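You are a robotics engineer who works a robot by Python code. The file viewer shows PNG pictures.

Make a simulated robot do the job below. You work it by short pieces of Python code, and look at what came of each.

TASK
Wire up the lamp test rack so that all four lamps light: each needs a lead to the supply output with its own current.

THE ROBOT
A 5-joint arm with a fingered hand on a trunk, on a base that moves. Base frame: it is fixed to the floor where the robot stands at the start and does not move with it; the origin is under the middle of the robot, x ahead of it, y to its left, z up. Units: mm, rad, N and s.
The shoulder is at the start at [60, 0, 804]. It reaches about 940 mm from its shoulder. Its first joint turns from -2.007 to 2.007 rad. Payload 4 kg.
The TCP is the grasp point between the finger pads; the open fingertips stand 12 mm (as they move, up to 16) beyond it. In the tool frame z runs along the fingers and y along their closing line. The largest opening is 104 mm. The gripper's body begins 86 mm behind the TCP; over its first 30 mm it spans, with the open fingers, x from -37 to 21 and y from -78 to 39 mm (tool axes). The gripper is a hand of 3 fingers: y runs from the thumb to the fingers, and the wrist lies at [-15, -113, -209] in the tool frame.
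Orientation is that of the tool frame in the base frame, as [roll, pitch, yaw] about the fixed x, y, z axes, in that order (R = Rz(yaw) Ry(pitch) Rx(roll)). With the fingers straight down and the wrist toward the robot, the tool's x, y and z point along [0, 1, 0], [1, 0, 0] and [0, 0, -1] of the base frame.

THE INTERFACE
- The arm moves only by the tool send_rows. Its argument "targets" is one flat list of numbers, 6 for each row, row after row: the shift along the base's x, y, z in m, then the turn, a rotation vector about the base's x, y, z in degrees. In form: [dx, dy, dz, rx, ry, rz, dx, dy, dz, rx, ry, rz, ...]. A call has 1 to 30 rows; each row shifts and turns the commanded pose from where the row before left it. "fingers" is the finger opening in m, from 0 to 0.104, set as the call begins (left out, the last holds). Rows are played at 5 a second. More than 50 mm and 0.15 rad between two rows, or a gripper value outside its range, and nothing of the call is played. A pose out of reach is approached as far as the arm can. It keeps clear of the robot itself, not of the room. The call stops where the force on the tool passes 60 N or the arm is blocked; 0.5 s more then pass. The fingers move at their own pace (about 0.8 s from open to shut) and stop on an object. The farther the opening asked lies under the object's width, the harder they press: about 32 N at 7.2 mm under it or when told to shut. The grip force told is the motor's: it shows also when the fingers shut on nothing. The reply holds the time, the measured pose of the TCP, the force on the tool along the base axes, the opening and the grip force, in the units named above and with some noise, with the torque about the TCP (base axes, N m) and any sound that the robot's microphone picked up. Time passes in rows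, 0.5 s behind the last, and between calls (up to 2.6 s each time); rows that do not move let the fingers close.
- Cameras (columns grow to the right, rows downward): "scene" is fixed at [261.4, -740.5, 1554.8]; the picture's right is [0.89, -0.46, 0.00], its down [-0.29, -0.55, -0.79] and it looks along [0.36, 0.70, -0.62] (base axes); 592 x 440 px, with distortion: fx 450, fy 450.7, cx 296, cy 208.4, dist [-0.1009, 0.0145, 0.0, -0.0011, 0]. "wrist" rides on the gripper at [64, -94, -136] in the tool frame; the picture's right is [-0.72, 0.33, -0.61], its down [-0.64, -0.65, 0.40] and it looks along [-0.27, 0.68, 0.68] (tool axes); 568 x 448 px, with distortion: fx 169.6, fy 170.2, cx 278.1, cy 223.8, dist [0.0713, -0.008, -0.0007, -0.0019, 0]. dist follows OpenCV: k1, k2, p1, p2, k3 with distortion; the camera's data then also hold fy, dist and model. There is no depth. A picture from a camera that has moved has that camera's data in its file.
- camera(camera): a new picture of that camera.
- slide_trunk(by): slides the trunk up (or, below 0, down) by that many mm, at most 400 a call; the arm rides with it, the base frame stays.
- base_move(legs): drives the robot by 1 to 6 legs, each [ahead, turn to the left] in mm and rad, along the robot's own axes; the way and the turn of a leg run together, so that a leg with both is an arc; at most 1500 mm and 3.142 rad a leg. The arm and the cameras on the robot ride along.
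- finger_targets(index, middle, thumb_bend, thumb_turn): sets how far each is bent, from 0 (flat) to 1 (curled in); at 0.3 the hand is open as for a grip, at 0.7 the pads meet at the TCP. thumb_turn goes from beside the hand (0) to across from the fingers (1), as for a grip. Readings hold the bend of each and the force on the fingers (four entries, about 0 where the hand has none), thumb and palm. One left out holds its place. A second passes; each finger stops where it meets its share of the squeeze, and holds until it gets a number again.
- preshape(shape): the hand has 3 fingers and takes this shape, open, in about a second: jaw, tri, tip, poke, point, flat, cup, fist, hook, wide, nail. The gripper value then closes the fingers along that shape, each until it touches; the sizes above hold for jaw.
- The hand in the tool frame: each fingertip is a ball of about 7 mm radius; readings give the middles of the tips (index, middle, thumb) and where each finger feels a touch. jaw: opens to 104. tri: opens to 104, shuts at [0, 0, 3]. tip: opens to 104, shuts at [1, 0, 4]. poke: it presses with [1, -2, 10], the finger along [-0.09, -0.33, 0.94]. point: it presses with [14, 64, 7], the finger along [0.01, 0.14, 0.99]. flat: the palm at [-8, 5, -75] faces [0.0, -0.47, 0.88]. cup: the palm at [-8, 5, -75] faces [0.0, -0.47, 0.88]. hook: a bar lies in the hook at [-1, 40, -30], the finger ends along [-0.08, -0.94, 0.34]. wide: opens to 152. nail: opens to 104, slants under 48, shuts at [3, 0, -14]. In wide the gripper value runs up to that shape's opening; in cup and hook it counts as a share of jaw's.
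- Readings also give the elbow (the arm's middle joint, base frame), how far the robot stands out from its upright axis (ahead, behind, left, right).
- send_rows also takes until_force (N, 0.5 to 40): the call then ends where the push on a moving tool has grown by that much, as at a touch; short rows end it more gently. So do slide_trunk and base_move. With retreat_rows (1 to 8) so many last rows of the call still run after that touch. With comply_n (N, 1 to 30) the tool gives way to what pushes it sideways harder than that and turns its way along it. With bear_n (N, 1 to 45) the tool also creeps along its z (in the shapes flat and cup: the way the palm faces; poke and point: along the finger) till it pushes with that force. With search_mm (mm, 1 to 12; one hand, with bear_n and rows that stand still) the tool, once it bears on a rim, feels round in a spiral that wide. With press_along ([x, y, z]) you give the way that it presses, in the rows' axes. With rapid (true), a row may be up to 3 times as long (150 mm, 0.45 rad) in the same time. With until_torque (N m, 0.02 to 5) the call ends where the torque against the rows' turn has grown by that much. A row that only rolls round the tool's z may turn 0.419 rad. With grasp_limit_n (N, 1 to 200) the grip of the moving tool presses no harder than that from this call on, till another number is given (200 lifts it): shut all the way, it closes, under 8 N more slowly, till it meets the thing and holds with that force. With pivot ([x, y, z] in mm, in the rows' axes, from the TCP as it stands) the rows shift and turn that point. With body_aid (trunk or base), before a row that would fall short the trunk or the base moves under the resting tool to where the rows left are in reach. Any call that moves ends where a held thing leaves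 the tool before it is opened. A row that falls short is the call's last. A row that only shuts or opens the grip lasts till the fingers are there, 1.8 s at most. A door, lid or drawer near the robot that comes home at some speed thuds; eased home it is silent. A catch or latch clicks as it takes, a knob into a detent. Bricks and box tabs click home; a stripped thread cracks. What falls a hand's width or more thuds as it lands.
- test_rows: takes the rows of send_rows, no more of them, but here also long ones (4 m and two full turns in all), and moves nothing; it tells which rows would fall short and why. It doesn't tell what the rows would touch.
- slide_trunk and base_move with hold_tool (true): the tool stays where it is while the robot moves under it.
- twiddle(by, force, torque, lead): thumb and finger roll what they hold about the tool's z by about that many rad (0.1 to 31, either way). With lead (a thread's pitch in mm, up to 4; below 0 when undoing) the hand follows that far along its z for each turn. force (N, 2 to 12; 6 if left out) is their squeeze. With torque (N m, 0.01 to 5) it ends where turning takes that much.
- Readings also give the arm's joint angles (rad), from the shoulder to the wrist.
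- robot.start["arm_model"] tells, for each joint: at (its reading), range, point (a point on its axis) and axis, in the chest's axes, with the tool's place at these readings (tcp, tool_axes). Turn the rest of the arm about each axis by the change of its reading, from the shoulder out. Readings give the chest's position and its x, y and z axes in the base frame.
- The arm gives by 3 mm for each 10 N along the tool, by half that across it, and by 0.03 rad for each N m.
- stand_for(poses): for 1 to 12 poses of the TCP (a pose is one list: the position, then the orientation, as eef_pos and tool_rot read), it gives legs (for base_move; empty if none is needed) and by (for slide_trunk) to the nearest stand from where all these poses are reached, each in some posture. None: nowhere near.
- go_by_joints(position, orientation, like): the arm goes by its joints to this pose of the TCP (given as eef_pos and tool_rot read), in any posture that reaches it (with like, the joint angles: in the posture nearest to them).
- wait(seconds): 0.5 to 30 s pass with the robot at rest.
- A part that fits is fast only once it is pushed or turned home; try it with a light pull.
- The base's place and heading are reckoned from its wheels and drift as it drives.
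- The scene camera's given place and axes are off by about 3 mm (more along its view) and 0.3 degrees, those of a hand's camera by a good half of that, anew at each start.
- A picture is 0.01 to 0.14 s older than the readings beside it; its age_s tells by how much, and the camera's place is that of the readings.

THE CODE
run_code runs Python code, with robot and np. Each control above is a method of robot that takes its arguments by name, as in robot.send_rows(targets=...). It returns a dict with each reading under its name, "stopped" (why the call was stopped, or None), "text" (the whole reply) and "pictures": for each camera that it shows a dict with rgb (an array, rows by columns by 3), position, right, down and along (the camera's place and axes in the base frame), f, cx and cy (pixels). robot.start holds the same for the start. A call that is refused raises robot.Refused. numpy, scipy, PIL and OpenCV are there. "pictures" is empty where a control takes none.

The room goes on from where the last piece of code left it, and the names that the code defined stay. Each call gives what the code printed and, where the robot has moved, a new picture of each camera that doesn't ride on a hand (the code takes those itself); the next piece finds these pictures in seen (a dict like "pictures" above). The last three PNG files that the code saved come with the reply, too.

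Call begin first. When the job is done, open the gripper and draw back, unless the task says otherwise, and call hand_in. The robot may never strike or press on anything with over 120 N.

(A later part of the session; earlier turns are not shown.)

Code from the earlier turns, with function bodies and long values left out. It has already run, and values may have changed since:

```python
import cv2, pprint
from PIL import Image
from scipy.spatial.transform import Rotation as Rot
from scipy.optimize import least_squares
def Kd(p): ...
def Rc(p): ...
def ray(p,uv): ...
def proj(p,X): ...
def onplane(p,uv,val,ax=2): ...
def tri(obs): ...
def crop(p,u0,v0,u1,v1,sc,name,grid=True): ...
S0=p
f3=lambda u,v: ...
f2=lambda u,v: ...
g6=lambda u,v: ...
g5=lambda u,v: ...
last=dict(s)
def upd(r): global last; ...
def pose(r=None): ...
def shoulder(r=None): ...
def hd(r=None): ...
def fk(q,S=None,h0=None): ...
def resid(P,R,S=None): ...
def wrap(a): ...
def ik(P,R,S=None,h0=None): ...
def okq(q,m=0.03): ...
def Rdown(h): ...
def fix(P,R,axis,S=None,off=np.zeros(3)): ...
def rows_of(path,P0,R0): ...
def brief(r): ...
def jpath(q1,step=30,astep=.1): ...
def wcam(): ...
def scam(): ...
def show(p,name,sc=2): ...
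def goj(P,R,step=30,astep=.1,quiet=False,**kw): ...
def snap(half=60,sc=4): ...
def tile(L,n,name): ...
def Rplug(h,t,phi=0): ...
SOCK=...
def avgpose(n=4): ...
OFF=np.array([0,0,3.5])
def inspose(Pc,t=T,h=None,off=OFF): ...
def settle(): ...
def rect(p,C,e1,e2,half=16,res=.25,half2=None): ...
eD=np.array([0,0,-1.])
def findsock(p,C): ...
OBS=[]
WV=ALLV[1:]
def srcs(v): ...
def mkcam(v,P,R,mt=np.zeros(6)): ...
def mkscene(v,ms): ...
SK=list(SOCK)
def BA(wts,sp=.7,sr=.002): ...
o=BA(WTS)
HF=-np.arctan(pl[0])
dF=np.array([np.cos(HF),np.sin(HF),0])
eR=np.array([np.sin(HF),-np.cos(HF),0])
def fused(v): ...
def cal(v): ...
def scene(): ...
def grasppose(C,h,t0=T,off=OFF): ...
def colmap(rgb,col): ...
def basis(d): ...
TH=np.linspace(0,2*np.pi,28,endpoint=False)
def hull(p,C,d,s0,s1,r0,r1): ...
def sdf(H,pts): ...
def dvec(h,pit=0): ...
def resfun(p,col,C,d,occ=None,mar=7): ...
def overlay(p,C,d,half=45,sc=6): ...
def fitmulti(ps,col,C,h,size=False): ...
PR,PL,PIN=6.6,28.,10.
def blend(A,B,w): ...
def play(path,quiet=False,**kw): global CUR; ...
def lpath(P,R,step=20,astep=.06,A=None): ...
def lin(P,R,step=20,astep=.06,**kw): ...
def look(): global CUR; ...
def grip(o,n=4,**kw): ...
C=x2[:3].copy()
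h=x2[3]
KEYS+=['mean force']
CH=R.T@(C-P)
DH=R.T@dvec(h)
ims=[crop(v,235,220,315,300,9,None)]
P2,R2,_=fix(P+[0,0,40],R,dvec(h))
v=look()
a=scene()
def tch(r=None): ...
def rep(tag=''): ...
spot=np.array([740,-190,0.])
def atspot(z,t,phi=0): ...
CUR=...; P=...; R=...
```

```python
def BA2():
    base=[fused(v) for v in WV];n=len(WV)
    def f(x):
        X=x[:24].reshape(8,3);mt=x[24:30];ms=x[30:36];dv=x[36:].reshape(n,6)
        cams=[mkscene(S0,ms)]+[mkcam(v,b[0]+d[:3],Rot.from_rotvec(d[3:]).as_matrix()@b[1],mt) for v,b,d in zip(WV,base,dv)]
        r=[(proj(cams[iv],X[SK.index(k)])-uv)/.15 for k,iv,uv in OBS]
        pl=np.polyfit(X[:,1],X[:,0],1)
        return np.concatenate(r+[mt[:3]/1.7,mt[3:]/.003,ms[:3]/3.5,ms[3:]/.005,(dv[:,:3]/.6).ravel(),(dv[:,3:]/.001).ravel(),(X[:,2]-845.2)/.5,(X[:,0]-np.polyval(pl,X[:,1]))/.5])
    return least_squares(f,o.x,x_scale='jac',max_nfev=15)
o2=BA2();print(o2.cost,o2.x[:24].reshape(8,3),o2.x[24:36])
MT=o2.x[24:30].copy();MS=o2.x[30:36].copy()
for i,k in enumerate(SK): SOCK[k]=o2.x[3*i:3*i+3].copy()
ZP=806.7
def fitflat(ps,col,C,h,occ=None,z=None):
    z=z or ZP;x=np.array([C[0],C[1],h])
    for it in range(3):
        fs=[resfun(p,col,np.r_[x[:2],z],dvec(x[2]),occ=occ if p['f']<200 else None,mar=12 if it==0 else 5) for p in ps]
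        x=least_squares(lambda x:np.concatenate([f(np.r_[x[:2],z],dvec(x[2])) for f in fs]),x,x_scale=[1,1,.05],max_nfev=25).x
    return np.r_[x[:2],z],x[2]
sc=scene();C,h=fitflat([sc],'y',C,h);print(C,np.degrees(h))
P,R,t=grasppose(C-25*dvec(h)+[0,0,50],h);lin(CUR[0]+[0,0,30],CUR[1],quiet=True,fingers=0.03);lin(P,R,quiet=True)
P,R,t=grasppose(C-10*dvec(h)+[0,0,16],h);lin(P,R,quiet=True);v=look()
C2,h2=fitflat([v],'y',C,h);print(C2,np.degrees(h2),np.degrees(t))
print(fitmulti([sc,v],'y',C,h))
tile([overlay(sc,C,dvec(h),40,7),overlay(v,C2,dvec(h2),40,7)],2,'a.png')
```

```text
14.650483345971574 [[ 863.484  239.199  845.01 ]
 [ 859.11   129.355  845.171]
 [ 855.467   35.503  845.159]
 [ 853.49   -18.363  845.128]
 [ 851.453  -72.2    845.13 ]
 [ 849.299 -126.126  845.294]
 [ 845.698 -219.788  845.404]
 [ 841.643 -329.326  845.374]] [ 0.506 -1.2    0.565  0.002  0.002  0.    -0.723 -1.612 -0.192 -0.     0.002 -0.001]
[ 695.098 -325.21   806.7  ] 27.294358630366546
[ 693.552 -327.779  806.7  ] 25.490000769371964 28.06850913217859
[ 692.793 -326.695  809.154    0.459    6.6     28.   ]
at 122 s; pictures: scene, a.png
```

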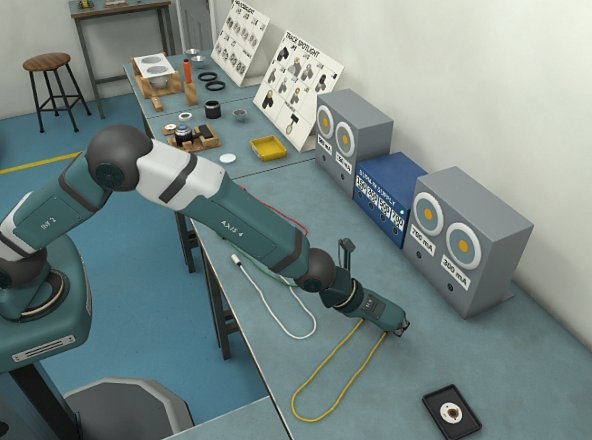

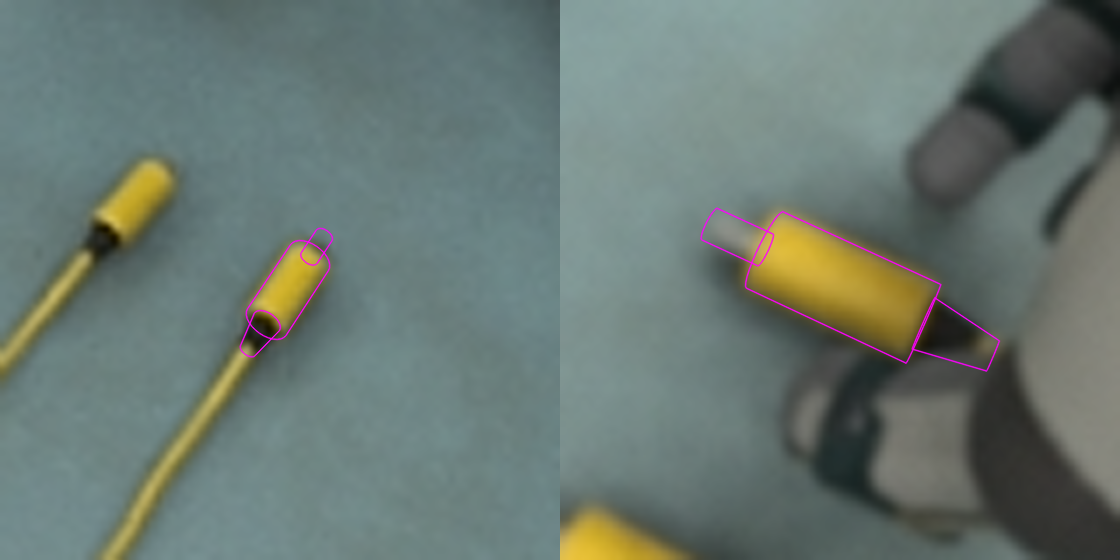

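```python
def descend(C,h,back=1.0,extra=2,op=0.024):
    global CUR
    G=C-back*dvec(h)
    P,R,t=grasppose(G+[0,0,10],h);lin(P,R,quiet=True,fingers=op)
    P,R,t=grasppose(G+[0,0,-4],h)
    rows=rows_of(lpath(P,R,step=2),*CUR);r=upd(robot.send_rows(targets=rows,until_force=2.5))
    if extra: r=upd(robot.send_rows(targets=[0,0,-.001,0,0,0]*extra))
    CUR=pose();r=rep('down t=%.0f'%np.degrees(t));P,R=CUR
    print('   tip z',[(P+R@np.array(x))[2].round(1) for x in r['fingertips']][::2]);return t
def gq(o,n=5,**kw):
    r=upd(robot.send_rows(targets=[0.]*(6*n),fingers=o,**kw))
    if r['stopped']: print('STOP',r['stopped'])
    return r
def steer(C0,h0,C1,h1,dz=3.5,step=8,astep=2.5):
    n=int(np.ceil(max(np.linalg.norm(C1-C0)/step,abs(np.degrees(h1-h0))/astep)));path=[];t=np.arcsin(CUR[1][:,2]@dvec(h0))
    for i in range(n+1):
        f=i/n;P,R,t=grasppose(C0+(C1-C0)*f+[0,0,dz],h0+(h1-h0)*f,t0=t);assert okq(ik(P,R),0.0);path.append((P,R))
    play(path,quiet=True);return t
C=(C+2*C2)/3;h=np.radians(26)
descend(C,h)
gq(0.0,6,grasp_limit_n=6);rep('closed')
v=look();ims=[crop(v,225,215,315,305,6,None)]
C1=C+[3,-12,0];h1=np.radians(15)
t=steer(C,h,C1,h1);rep('steered %.0f'%np.degrees(t))
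v=look();ims.append(crop(v,225,215,315,305,6,None))
gq(0.026,5);v=look();ims.append(crop(v,225,215,315,305,6,None));tile(ims,3,'a.png')
C,h=fitflat([v],'y',C1,h1);print(C,np.degrees(h))
```

```text
down t=30 P [690.6, -327.9, 811.1] F [-1.1, 0.8, 1.5] open 23.7 ff 0.1 [0.1, 0.0, 0.0, 0.0, 1.6, 0.0] touch [None, None, [-4.5, -16.6, 11.3]] tips [1.2, 13.2, 2.5] [1.0, -14.9, 1.6]
   tip z [np.float64(811.1), np.float64(811.8)]
closed P [690.6, -328.0, 810.8] F [-1.1, -0.1, 2.5] open 17.7 ff 5.5 [0.7, 0.1, 0.0, 0.0, 2.3, 0.0] touch [[0.0, 5.3, 5.1], None, [-3.1, -12.2, 8.5]] tips [0.1, 12.2, 3.3] [0.6, -13.4, 2.2]
steered 46 P [694.1, -340.5, 812.7] F [-0.4, -0.6, 2.6] open 11.4 ff 3.1 [2.0, 0.0, 0.0, 0.0, 2.6, 0.0] touch [[-0.5, 6.3, 4.7], None, [-0.9, -5.5, 4.1]] tips [1.1, 11.5, 4.8] [0.7, -11.7, 2.3]
[ 698.427 -339.463  806.7  ] 20.766646593376873
at 135 s; pictures: scene, a.png
```

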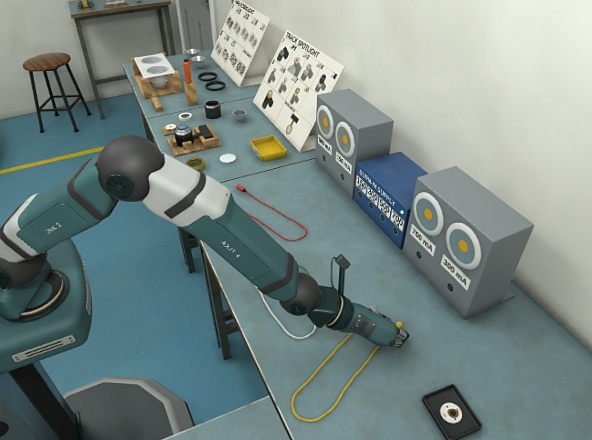

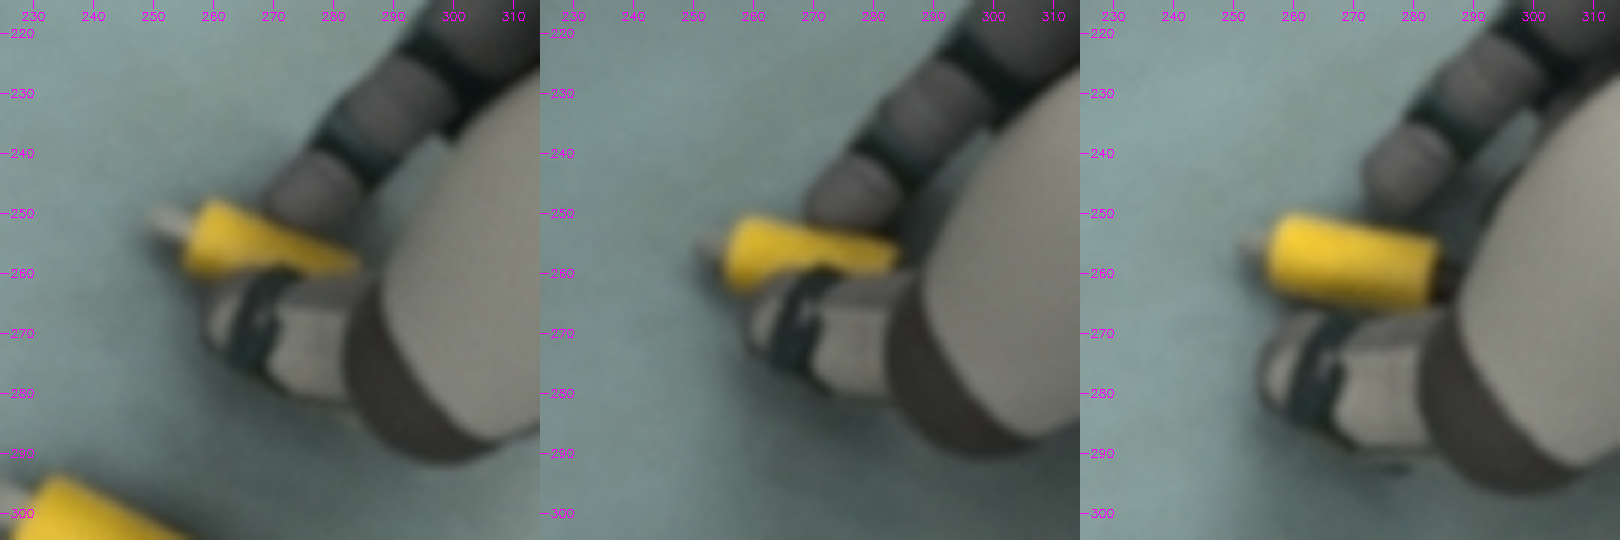

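```python
def descend(C,h,back=1.0,extra=2,op=0.026):
    global CUR
    G=C-back*dvec(h)
    P,R,t=grasppose(G+[0,0,10],h);lin(P,R,quiet=True,fingers=op)
    P,R,t=grasppose(G+[0,0,-4],h)
    rows=rows_of(lpath(P,R,step=2),*CUR);r=upd(robot.send_rows(targets=rows,until_force=2.5))
    if extra: r=upd(robot.send_rows(targets=[0,0,-.001,0,0,0]*extra))
    r=rep('down t=%.0f'%np.degrees(t));CUR=pose();P,R=CUR
    print('   tip z',[float((P+R@np.array(x))[2].round(1)) for x in r['fingertips']][::2]);return t
def wz(v): return crop(v,225,215,315,305,6,None)
lin(CUR[0]+[0,0,8],CUR[1],quiet=True)
t=descend(C,h,back=1.5,extra=1)
v=look();ims=[wz(v)]
gq(0.0,7,grasp_limit_n=14);rep('closed');v=look();ims.append(wz(v))
P,R=CUR;print('tip z',[float((P+R@np.array(x))[2].round(1)) for x in last['fingertips']][::2])
upd(robot.send_rows(targets=[0,0,.003,0,0,0]*5));rep('lift');CUR=pose();v=look();ims.append(wz(v))
for i in range(2):
    upd(robot.wait(seconds=3));rep('hold');ims.append(wz(look()))
tile(ims,3,'a.png')
```

```text
down t=36 P [696.2, -340.5, 812.9] F [0.1, 0.0, 2.7] open 25.6 ff 0.1 [0.1, 0.0, 0.1, 0.1, 2.7, 0.1] touch [None, None, [-4.8, -23.2, 12.8]] tips [0.0, 20.1, 4.0] [0.0, -21.4, 3.1]
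   tip z [809.6, 810.4]
closed P [696.1, -341.0, 812.5] F [0.7, 0.4, 1.2] open 7.4 ff 8.6 [7.8, 0.0, 0.0, 0.0, 8.3, 0.0] touch [[0.8, 3.6, 4.6], None, [-0.3, -7.6, 4.0]] tips [1.0, 7.8, 3.4] [0.9, -12.3, 3.4]
tip z [810.4, 810.3]
lift P [694.7, -341.1, 826.8] F [-0.4, -0.5, 0.1] open 6.6 ff 6.4 [5.6, 0.0, 0.0, 0.0, 5.8, 0.0] touch [[-0.7, 4.1, 5.2], None, [0.2, -7.9, 4.9]] tips [0.9, 8.6, 3.8] [0.9, -12.3, 3.4]
hold P [694.7, -341.1, 826.8] F [-0.3, -0.4, -0.1] open 5.7 ff 6.2 [4.9, 0.0, 0.0, 0.0, 4.7, 0.0] touch [[0.3, 4.8, 4.5], None, [0.1, -6.2, 4.9]] tips [0.9, 8.6, 3.8] [2.0, -12.2, 3.3]
hold P [694.7, -341.1, 826.8] F [-0.1, 0.2, 0.4] open 8.4 ff 6.3 [5.7, 0.0, 0.0, 0.1, 5.5, 0.0] touch [[-0.2, 3.7, 5.1], None, [0.0, -7.8, 4.2]] tips [1.3, 9.0, 3.7] [2.0, -12.2, 3.3]
at 155 s; pictures: scene, a.png
```

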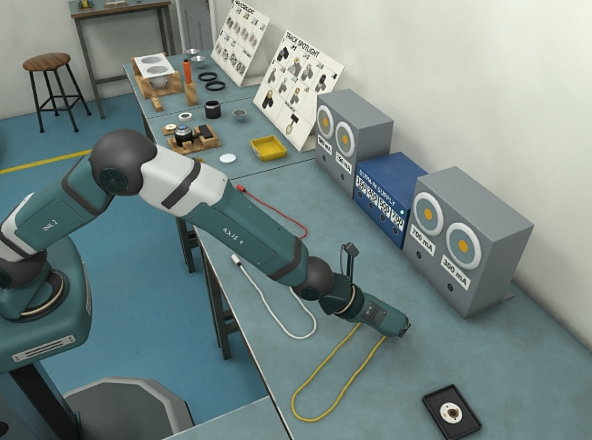

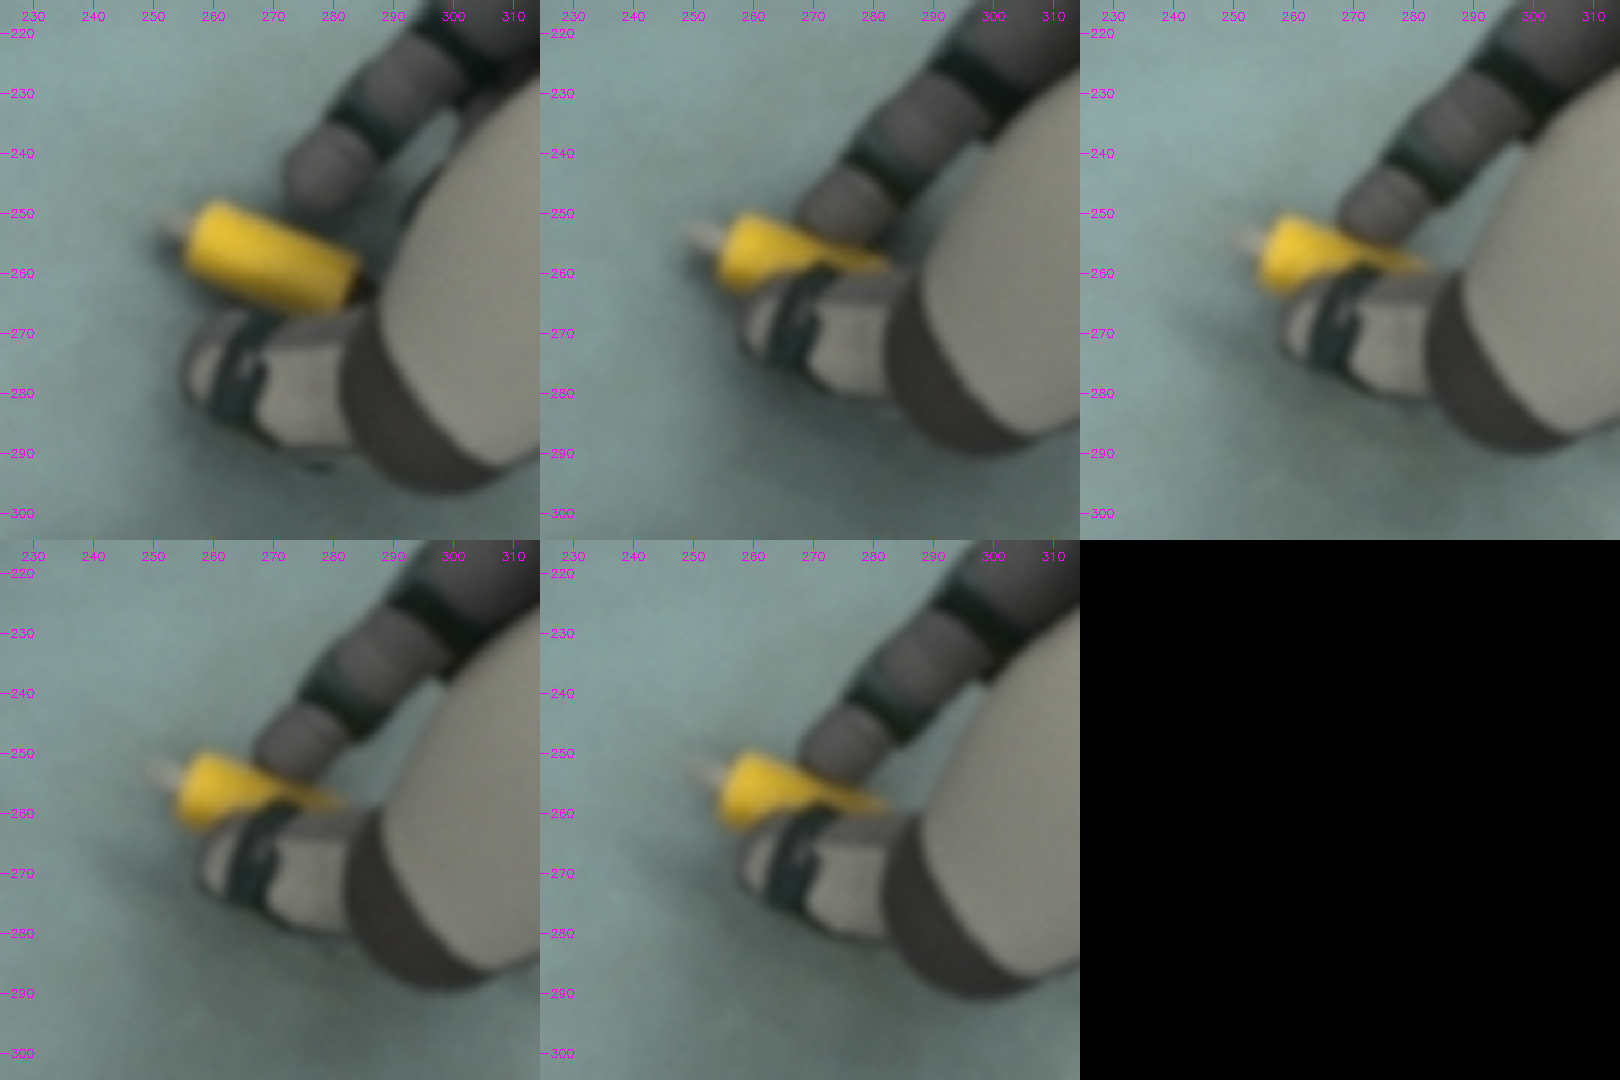

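```python
OCC=np.zeros((448,568),np.uint8);cv2.fillPoly(OCC,[np.array([(256,265),(261,260),(267,257),(275,257),(287,258),(295,238),(330,238),(330,310),(256,310)])],1)
def toolcam(v): return mkcam(v,np.zeros(3),np.eye(3),MT)
def dtool(t,psi): return np.array([np.cos(t)*np.cos(psi),np.sin(psi),np.sin(t)*np.cos(psi)])
def fithand(v,col,x0,prior=None,sig=(3,1.0,.8,.15,.06),verbose=True):
    """x = along, y, depth (tool frame, about the tilt), tilt, yaw"""
    c=toolcam(v);prior=np.array(x0 if prior is None else prior,float);x=np.array(x0,float)
    def cd(x):
        d=dtool(x[3],x[4]);n=np.array([-np.sin(x[3]),0,np.cos(x[3])]);return OFF+x[0]*d+[0,x[1],0]+x[2]*n,d
    for it in range(3):
        f=resfun(c,col,*cd(x),occ=OCC,mar=8 if it==0 else 4)
        o=least_squares(lambda x:np.r_[f(*cd(x))/.5,(x-prior)/sig],x,x_scale=[1,1,1,.05,.05],max_nfev=25);x=o.x
    C,d=cd(x)
    if verbose: print('in hand',x[:3],np.degrees(x[3:]),'cost',round(o.cost,1),'pin tip',C+(PL/2+PIN)*d)
    return x,C,d
ymid=np.mean([-2.0,-.7,-2.05]);XH0=np.array([1.5,ymid,3.2,t,0])
XH,CH,DH=fithand(look(),'y',XH0)
def plugpose(tip,CH,DH,d=None,phi0=None):
    """tool pose that puts the pin's tip at tip with the plug along d"""
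    d=dF if d is None else d
    t=np.arcsin(DH[2]);R0=Rplug(HF,t,.78) if phi0 is None else Rplug(HF,t,phi0)
    a=R0@DH;ax=np.cross(a,d);R0=Rot.from_rotvec(ax/(np.linalg.norm(ax)+1e-12)*np.arccos(np.clip(a@d,-1,1))).as_matrix()@R0
    P,R,_=fix(np.array(tip,float),R0,d,None,CH+(PL/2+PIN)*DH);return P,R
k='R300'
lin(CUR[0]+[0,0,15],CUR[1],step=6,quiet=True)
lin(*plugpose(SOCK[k]-60*dF,CH,DH),step=8,astep=.04,quiet=True);rep('carry')
lin(*plugpose(SOCK[k]-25*dF,CH,DH),step=8,astep=.04,quiet=True);rep('pre')
v=look();XH,CH,DH=fithand(v,'y',XH,XH0)
def sockview(v,k,CH,DH):
    P,R=v['fp'];im=overlay(v,P+R@CH,R@DH,55,8)
    uv=proj(v,P+R@CH);u0=int(uv[0]-55);v0=int(uv[1]-55)
    c=SOCK[k]+8*(np.cos(TH)[:,None]*eR+np.sin(TH)[:,None]*eD)
    cv2.polylines(im,[(((proj(v,c)-[u0,v0]+.5)*8-.5)*16).astype(np.int32)],True,(0,255,255),1,cv2.LINE_AA,4)
    return im
Image.fromarray(sockview(v,k,CH,DH)).save('a.png');print(findsock(v,SOCK[k]))
a=scene();crop(a,380,230,490,340,8,'c.png')
```

```text
in hand [ 1.647 -1.41   3.157] [37.855  0.971] cost 4.4 pin tip [18.31  -0.975 21.729]
carry P [753.9, -328.7, 848.4] F [-0.2, -0.5, 0.2] open 8.4 ff 6.3 [5.3, 0.0, 0.0, 0.0, 5.2, 0.0] touch [[-0.1, 3.8, 4.8], None, [-0.2, -7.4, 3.9]] tips [1.3, 9.0, 3.7] [1.0, -12.4, 2.9]
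pre P [787.6, -331.4, 851.1] F [-0.3, 0.3, -0.1] open 8.4 ff 6.6 [5.2, 0.0, 0.0, 0.0, 5.2, 0.1] touch [[-0.1, 3.9, 5.7], None, [0.8, -7.0, 3.9]] tips [1.3, 9.0, 3.7] [1.0, -12.4, 2.9]
in hand [ 1.364 -1.726  3.295] [37.996  0.714] cost 3.8 pin tip [17.958 -1.41  21.709]
(array([ 841.607, -330.231,  845.967]), np.float32(0.7043135), (np.float64(0.90625), np.float64(-0.59375)))
at 165 s; pictures: scene, a.png, c.png
```

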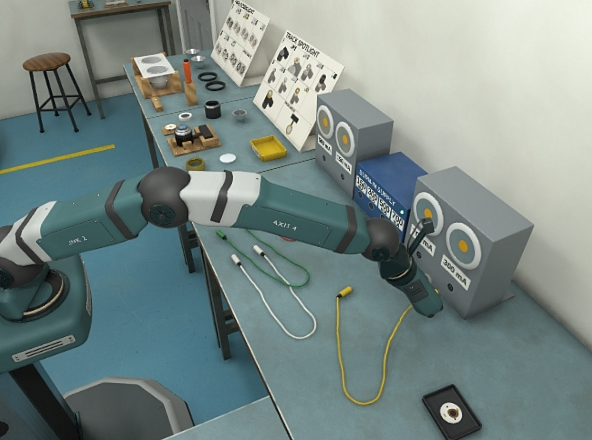

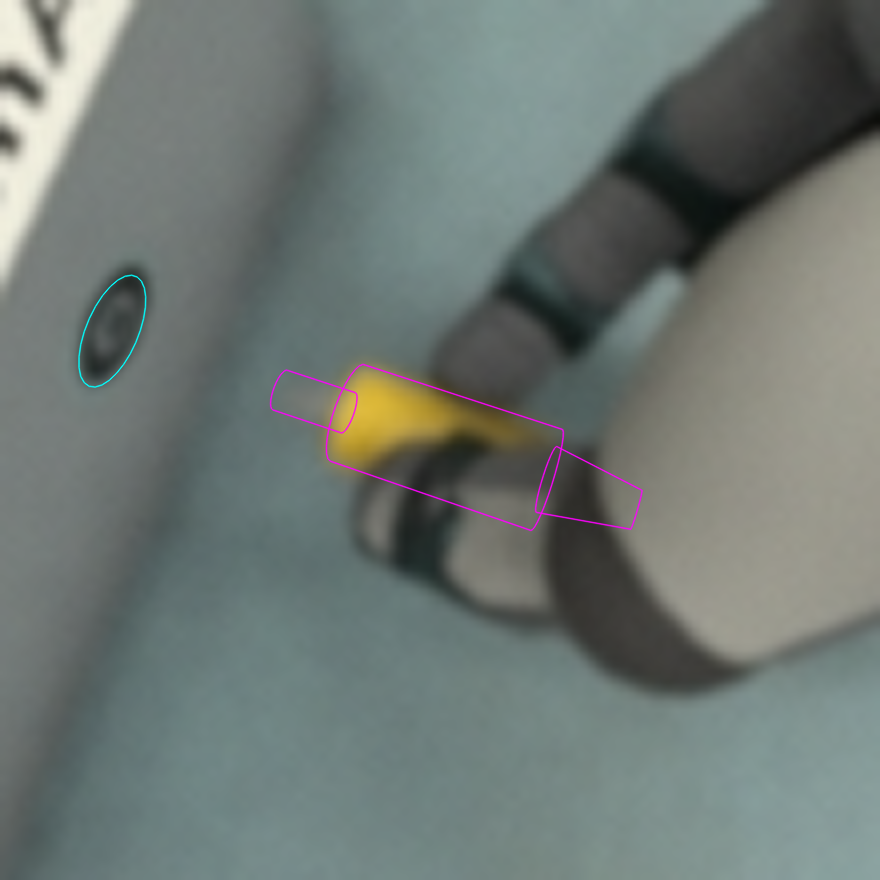

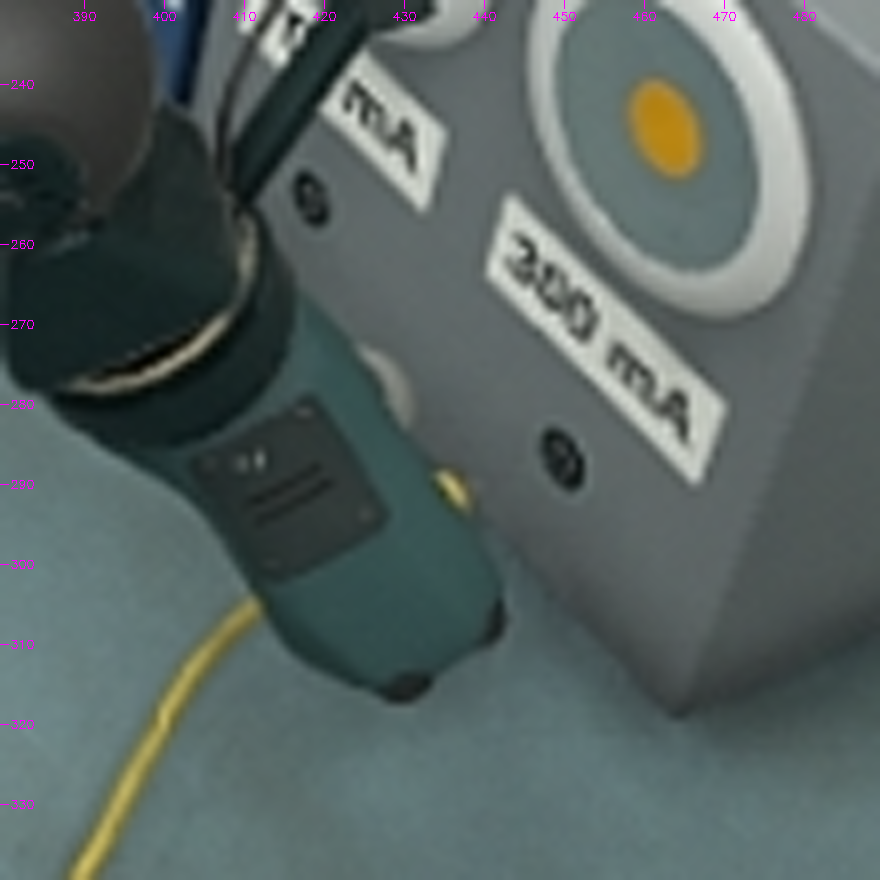

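```python
def tipnow(CH,DH):
    P,R=CUR;x=P+R@(CH+(PL/2+PIN)*DH)-SOCK[k];return np.array([x@dF,x@eR,x[2]])
def shift(a=0,r=0,u=0,step=1.,quiet=True,**kw):
    """move the pin's tip along / right / up, keeping the plug's direction"""
    P,R=CUR;off=CH+(PL/2+PIN)*DH;tip=P+R@off;dv=a*dF+r*eR+[0,0,u];n=max(1,int(np.ceil(np.linalg.norm(dv)/step)))
    path=[fix(tip+dv*i/n,R,dF,None,off)[:2] for i in range(1,n+1)]
    return play(path,quiet=quiet,**kw)
lin(*plugpose(SOCK[k]-5*dF+.5*eR,CH,DH),step=4,quiet=True)
v=look();XH,CH,DH=fithand(v,'y',XH,XH0);X,sc_,ab=findsock(v,SOCK[k]);print(tipnow(CH,DH),ab,sc_)
Image.fromarray(sockview(v,k,CH,DH)).save('a.png')
a=scene();P,R=CUR;Image.fromarray(overlay(a,P+R@CH,R@DH,30,12)).save('c.png')
```

```text
in hand [ 1.436 -1.837  3.329] [37.663  0.507] cost 3.6 pin tip [18.1   -1.612 21.676]
[-4.65   1.011 -0.562] (np.float64(0.59375), np.float64(-1.28125)) 0.7190099
at 167 s; pictures: scene, a.png, c.png
```

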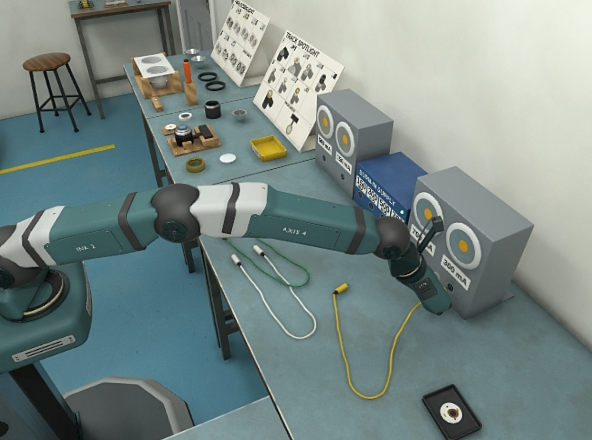

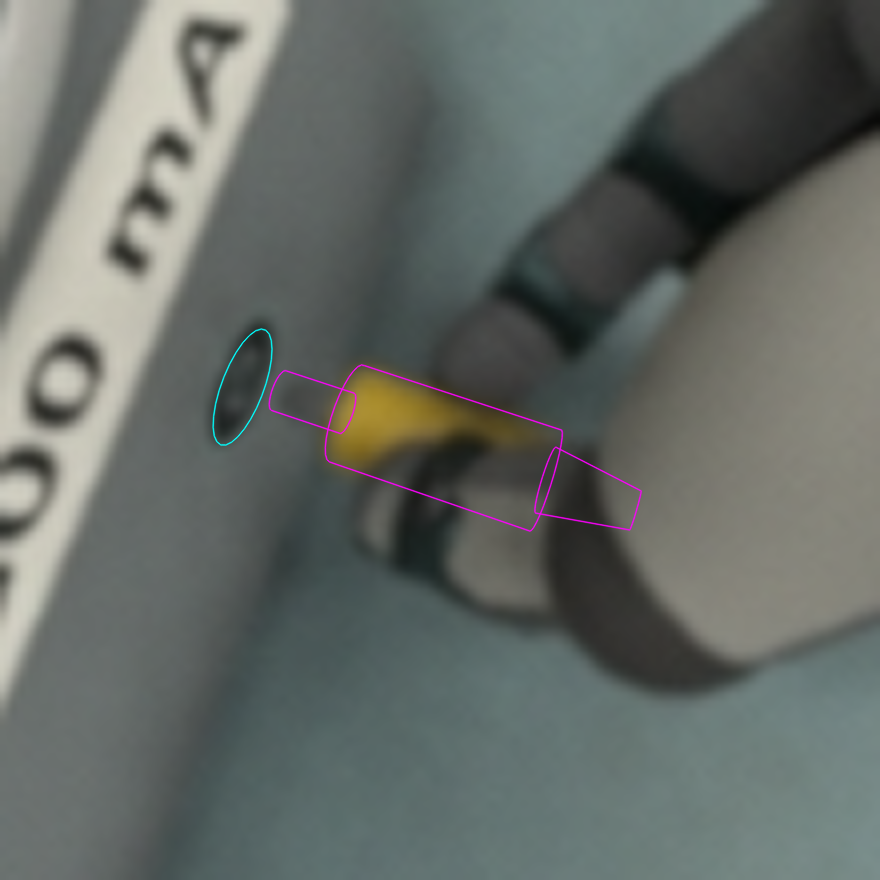

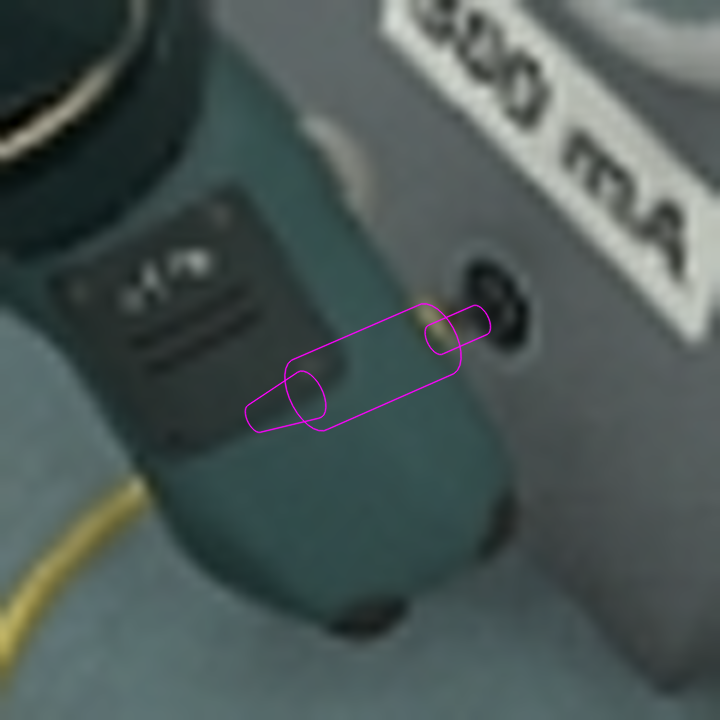

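```python
shift(r=-.3,u=.4)
r=shift(a=16,until_force=3,quiet=False);print(tipnow(CH,DH));rep('in')
v=look();XH2,CH2,DH2=fithand(v,'y',XH,XH0);print(tipnow(CH2,DH2))
Image.fromarray(sockview(v,k,CH2,DH2)).save('a.png')
a=scene();P,R=CUR;Image.fromarray(overlay(a,P+R@CH2,R@DH2,30,12)).save('c.png')
```

```text
t 170.7 P [819.4, -332.6, 850.7] rot [-2.536, -0.582, -0.385] F [-0.4, -0.1, -0.3] T [0.0, -0.02, -0.05] open 0.0 ff 3.2 stop stopped in row 12: the held thing left the tool; the commanded pose is now the measured one
   > stopped in row 12: the held thing left the tool; the commanded pose is now the measured one
   err [-6.217  1.469  1.363] [-0.216 -0.081  0.06 ]
[ 5.501 -0.439  1.155]
in P [819.3, -332.6, 850.5] F [-0.2, 0.4, 0.7] open 0.0 ff 14.1 [0.0, 0.0, 0.0, 0.0, 0.0, 0.0] touch None tips [1.8, 1.7, 3.8] [-0.5, -8.6, 3.7]
in hand [-5.073 -4.232  4.469] [40.055 -1.328] cost 21.0 pin tip [11.607 -4.67  19.098]
[-1.195 -3.97   0.67 ]
at 173 s; pictures: scene, a.png, c.png
```

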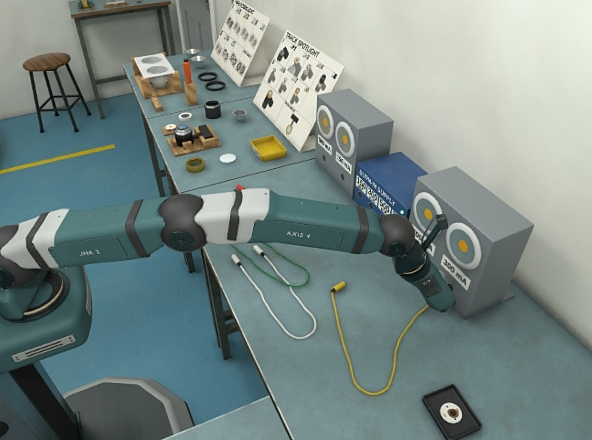

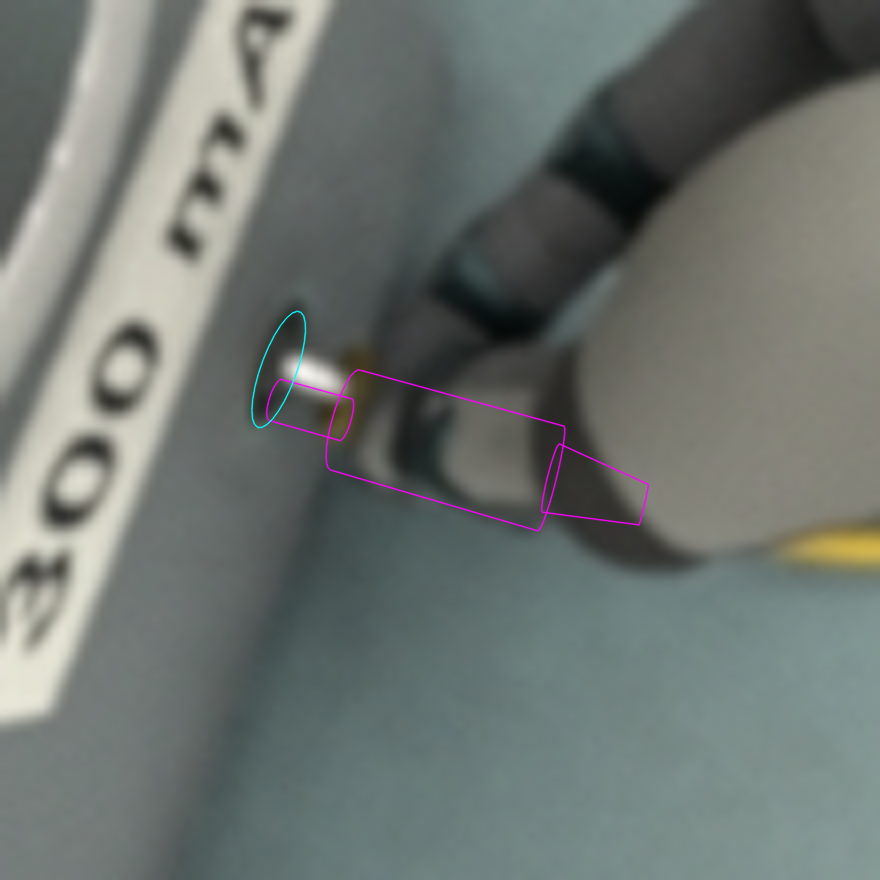

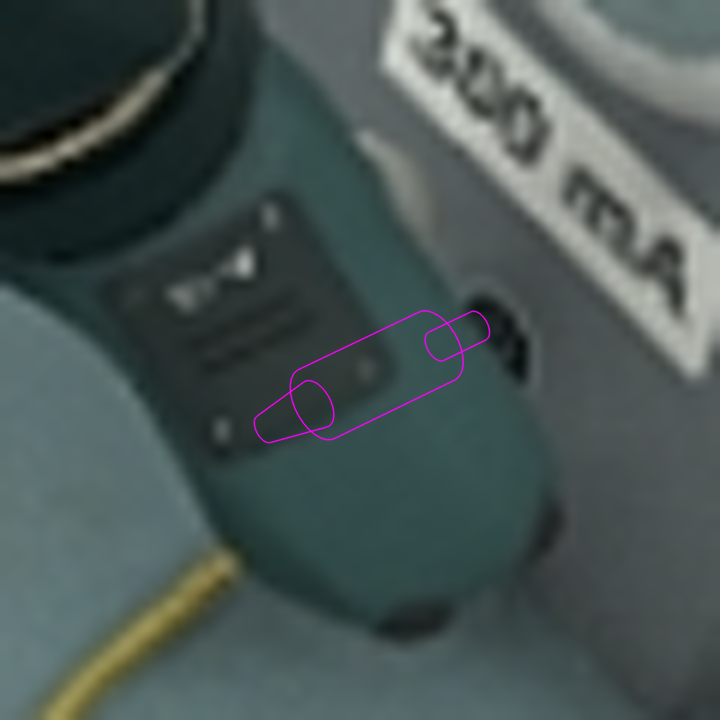

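```python
P,R=CUR
lin(*fix(P-8*R[:,2]-4*dF,R,dF)[:2],step=3,quiet=True)
gq(0.04,5);v1=look();a1=scene()
P,R=CUR
lin(*fix(P-45*dF+[0,0,25],R,dF)[:2],step=8,quiet=True);v2=look();a2=scene()
tile([crop(v1,215,200,325,310,7,None),crop(v2,195,200,305,310,7,None)],2,'a.png');crop(a2,410,260,480,330,12,'c.png')
```

```text
at 182 s; pictures: scene, a.png, c.png
```

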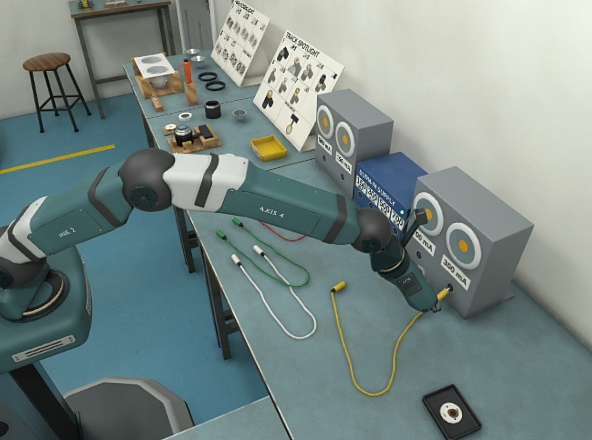

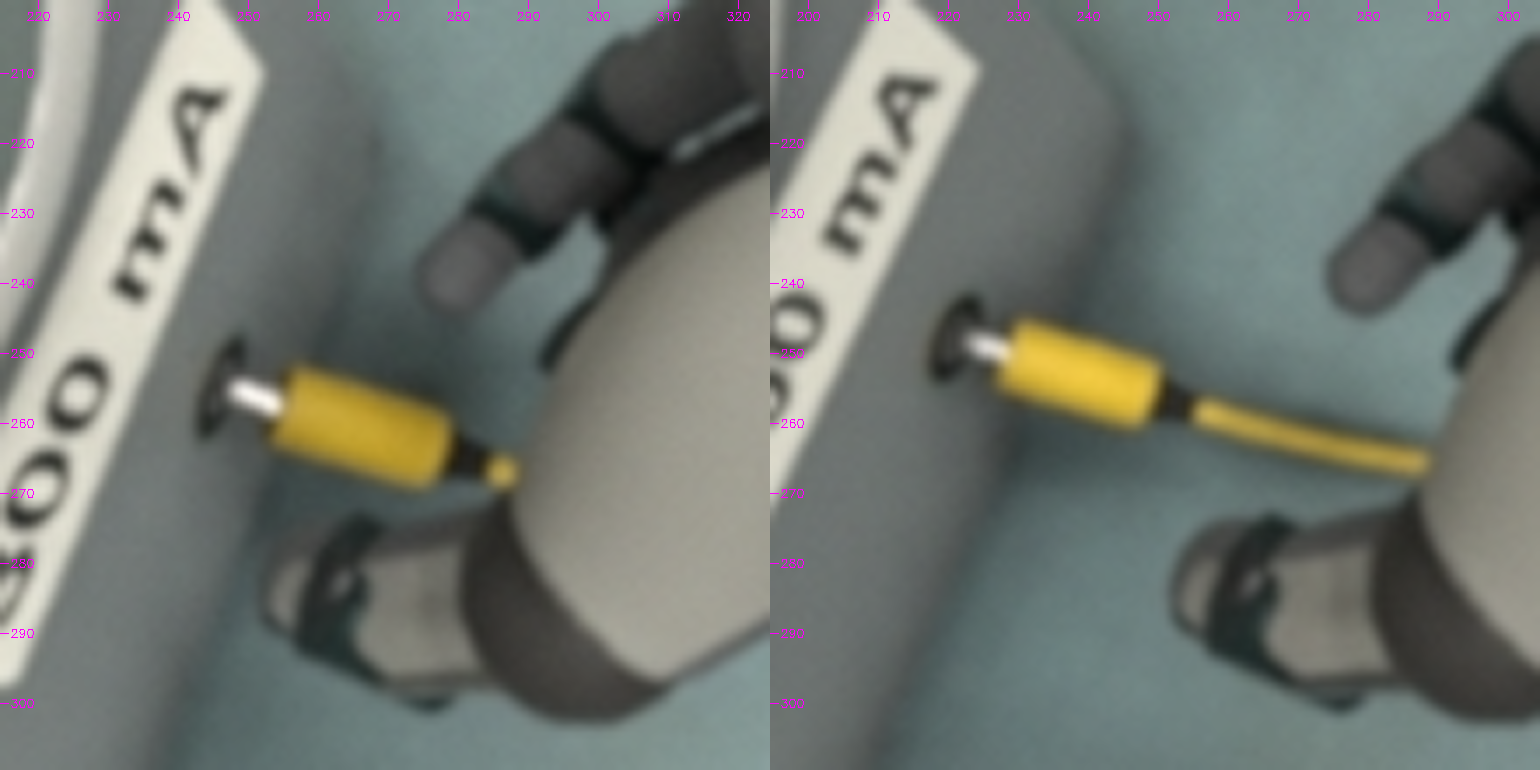

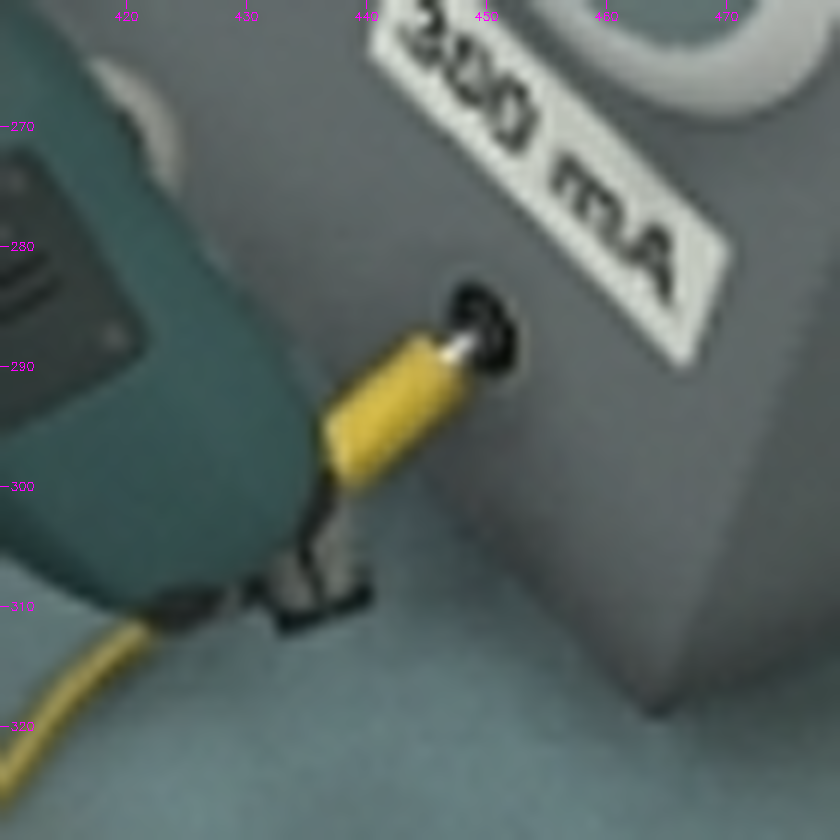

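```python
def fit5(ps,col,C,h,pit,occs=None,sig=(3,3,3,.3,.3)):
    x=np.array([*C,h,pit]);x0=x.copy()
    for it in range(3):
        fs=[resfun(p,col,x[:3],dvec(x[3],x[4]),occ=None if occs is None else occs[i],mar=9 if it==0 else 4) for i,p in enumerate(ps)]
        x=least_squares(lambda x:np.concatenate([f(x[:3],dvec(x[3],x[4])) for f in fs]+[(x-x0)/sig*.3]),x,x_scale=[1,1,1,.05,.05],max_nfev=25).x
    return x
P,R=CUR
lin(*fix(P-25*dF+[0,30,25],R,dF)[:2],step=8,quiet=True);v3=look();a3=scene()
pit=np.radians(25);C=SOCK[k]-24*dvec(HF,pit)
x=fit5([v1,v2,v3,a3],'y',C,HF,pit);C=x[:3];d=dvec(x[3],x[4]);print(x[:3],np.degrees(x[3:]),'tip rel',C+24*d-SOCK[k])
tile([overlay(p,C,d,30,8) for p in [v1,v2,v3,a3]],2,'a.png')
```

```text
[ 819.413 -330.709  836.339] [ 2.807 42.442] tip rel [-4.541 -0.516  7.162]
at 184 s; pictures: scene, a.png
```

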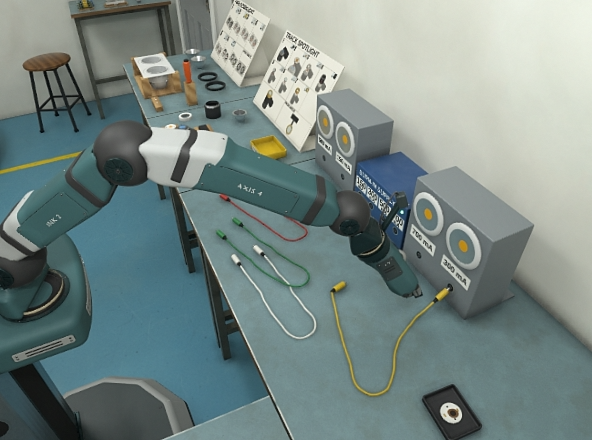

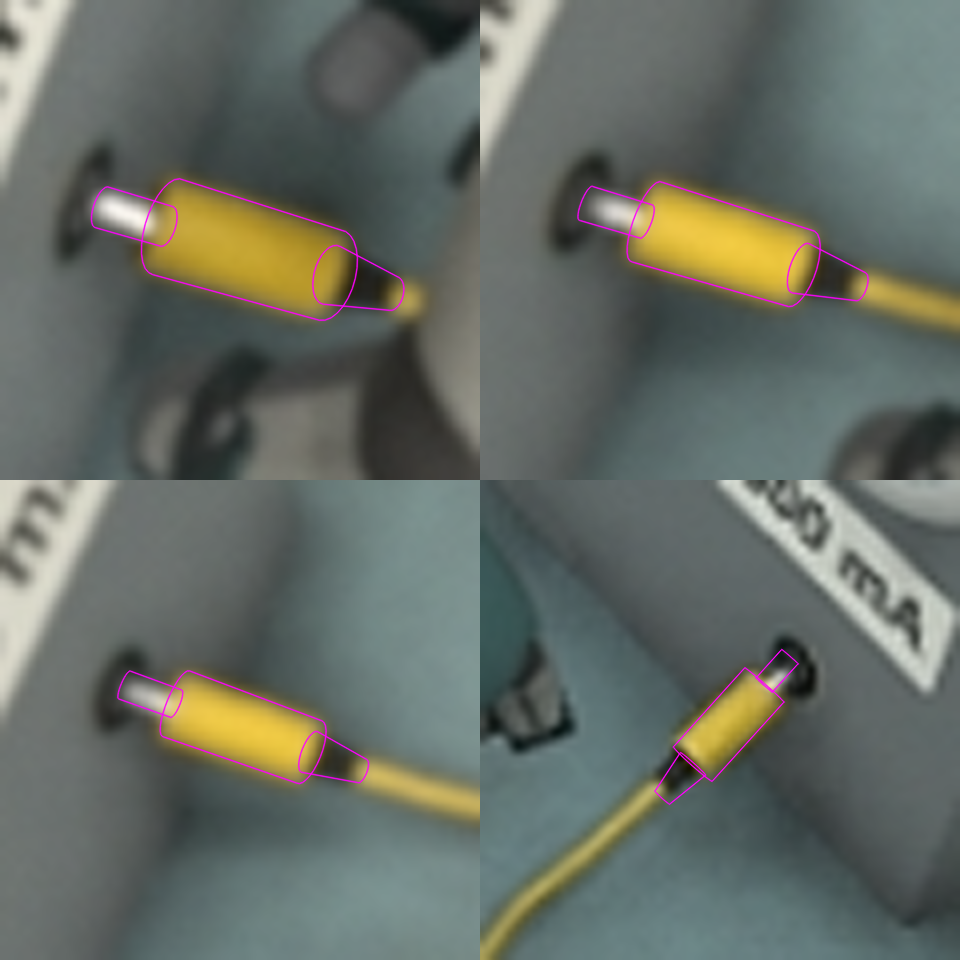

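```python
HM=dict(itip=(0,18,4,8),iDIP=(2,28,-12,8),iPIP=(5,42,-33,10),iMCP=(10,28,-78,13),mPIP=(-16,32,-32,11),mDIP=(-12,5,-30,9),mMCP=(-15,28,-80,13),ttip=(0,-18,3,8),tIP=(0,-30,-22,11),tMCP=(2,-40,-55,14),tb=(5,-45,-90,25),p1=(-27,29,-96,12),p2=(-27,-68,-106,12),fl=(-15,-77,-161,47),wr=(-15,-113,-209,52),cam=(66,-100,-142,22))
def clear(P,R):
    z={n:(P+R@np.array(v[:3]))[2]-v[3]-800 for n,v in HM.items()};f={n:-(P+R@np.array(v[:3])-SOCK['S300'])@dF-v[3] for n,v in HM.items()}
    a=sorted(z,key=z.get)[:3];b=sorted(f,key=f.get)[:3]
    return 'bench '+' '.join(f'{n}:{z[n]:.0f}' for n in a)+' | face '+' '.join(f'{n}:{f[n]:.0f}' for n in b)
def airgrasp(C,d,tin,depth=-1.5,back=1.):
    DH=dtool(tin,0);n=np.array([-np.sin(tin),0,np.cos(tin)]);CH=OFF+back*DH+depth*n
    P,R=plugpose(C+(PL/2+PIN)*d,CH,DH,d=d);return P,R,CH,DH
for tin in (25,30,35,40):
    P,R,CHn,DHn=airgrasp(C,dvec(x[3],np.radians(39)),np.radians(tin));print(tin,ik(P,R),clear(P,R),'y axis',R[:,1])
    P,R=plugpose(SOCK[k]+10*dF,CHn,DHn);print('    home',clear(P,R))
```

```text
25 [ 0.46   1.068  0.     1.209  0.    -0.256  1.432] bench mPIP:19 itip:23 mDIP:28 | face itip:9 ttip:18 iDIP:20 y axis [ 0.18  -0.97  -0.163]
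    home bench itip:26 iDIP:35 mPIP:39 | face cam:-6 itip:6 ttip:7
30 [ 0.459  1.084  0.     1.236  0.    -0.372  1.482] bench mPIP:16 itip:24 mDIP:25 | face itip:9 ttip:18 iDIP:21 y axis [ 0.174 -0.972 -0.156]
    home bench itip:27 iDIP:35 mPIP:37 | face itip:6 ttip:7 cam:8
35 [ 0.458  1.108  0.     1.251  0.    -0.481  1.532] bench mPIP:13 p1:19 mDIP:22 | face itip:9 ttip:18 iDIP:22 y axis [ 0.172 -0.973 -0.153]
    home bench itip:27 iDIP:34 mPIP:35 | face itip:6 ttip:7 iDIP:14
40 [ 0.457  1.137  0.     1.253  0.    -0.582  1.585] bench mPIP:9 p1:10 fl:14 | face itip:9 ttip:18 iDIP:22 y axis [ 0.172 -0.973 -0.153]
    home bench itip:27 mPIP:32 iDIP:34 | face itip:6 ttip:7 iDIP:15
at 184 s; pictures: none, as the robot has not moved
```

```python
d=dvec(x[3],np.radians(39))
P,R,CH,DH=airgrasp(C,d,np.radians(34))
lin(*fix(P-45*R[:,2]+[0,0,10],R,d)[:2],step=10,astep=.05,quiet=True,fingers=0.036)
lin(*fix(P-18*R[:,2],R,d)[:2],step=6,quiet=True);v4=look()
x=fit5([v1,v2,v3,a3,v4],'y',C,x[3],x[4]);C=x[:3];print(x[:3],np.degrees(x[3:]),'tip rel',C+24*dvec(x[3],x[4])-SOCK[k]);d=dvec(x[3],x[4])
P,R,CH,DH=airgrasp(C,d,np.radians(34));lin(P,R,step=3,until_force=3);v5=look()
tile([overlay(p,C,d,45,8) for p in [v4,v5]],2,'a.png')
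```

```text
[ 819.974 -330.439  836.16 ] [ 2.808 34.317] tip rel [-1.871 -0.142  4.317]
t 192.0 P [816.3, -330.8, 837.0] rot [-2.676, -1.17, -0.26] F [-0.7, -0.4, 0.1] T [0.0, -0.05, 0.0] open 35.1 ff 0.0 stop None
   err [-0.478  0.096  1.377] [-0.042 -0.323  0.022]
at 193 s; pictures: scene, a.png
```

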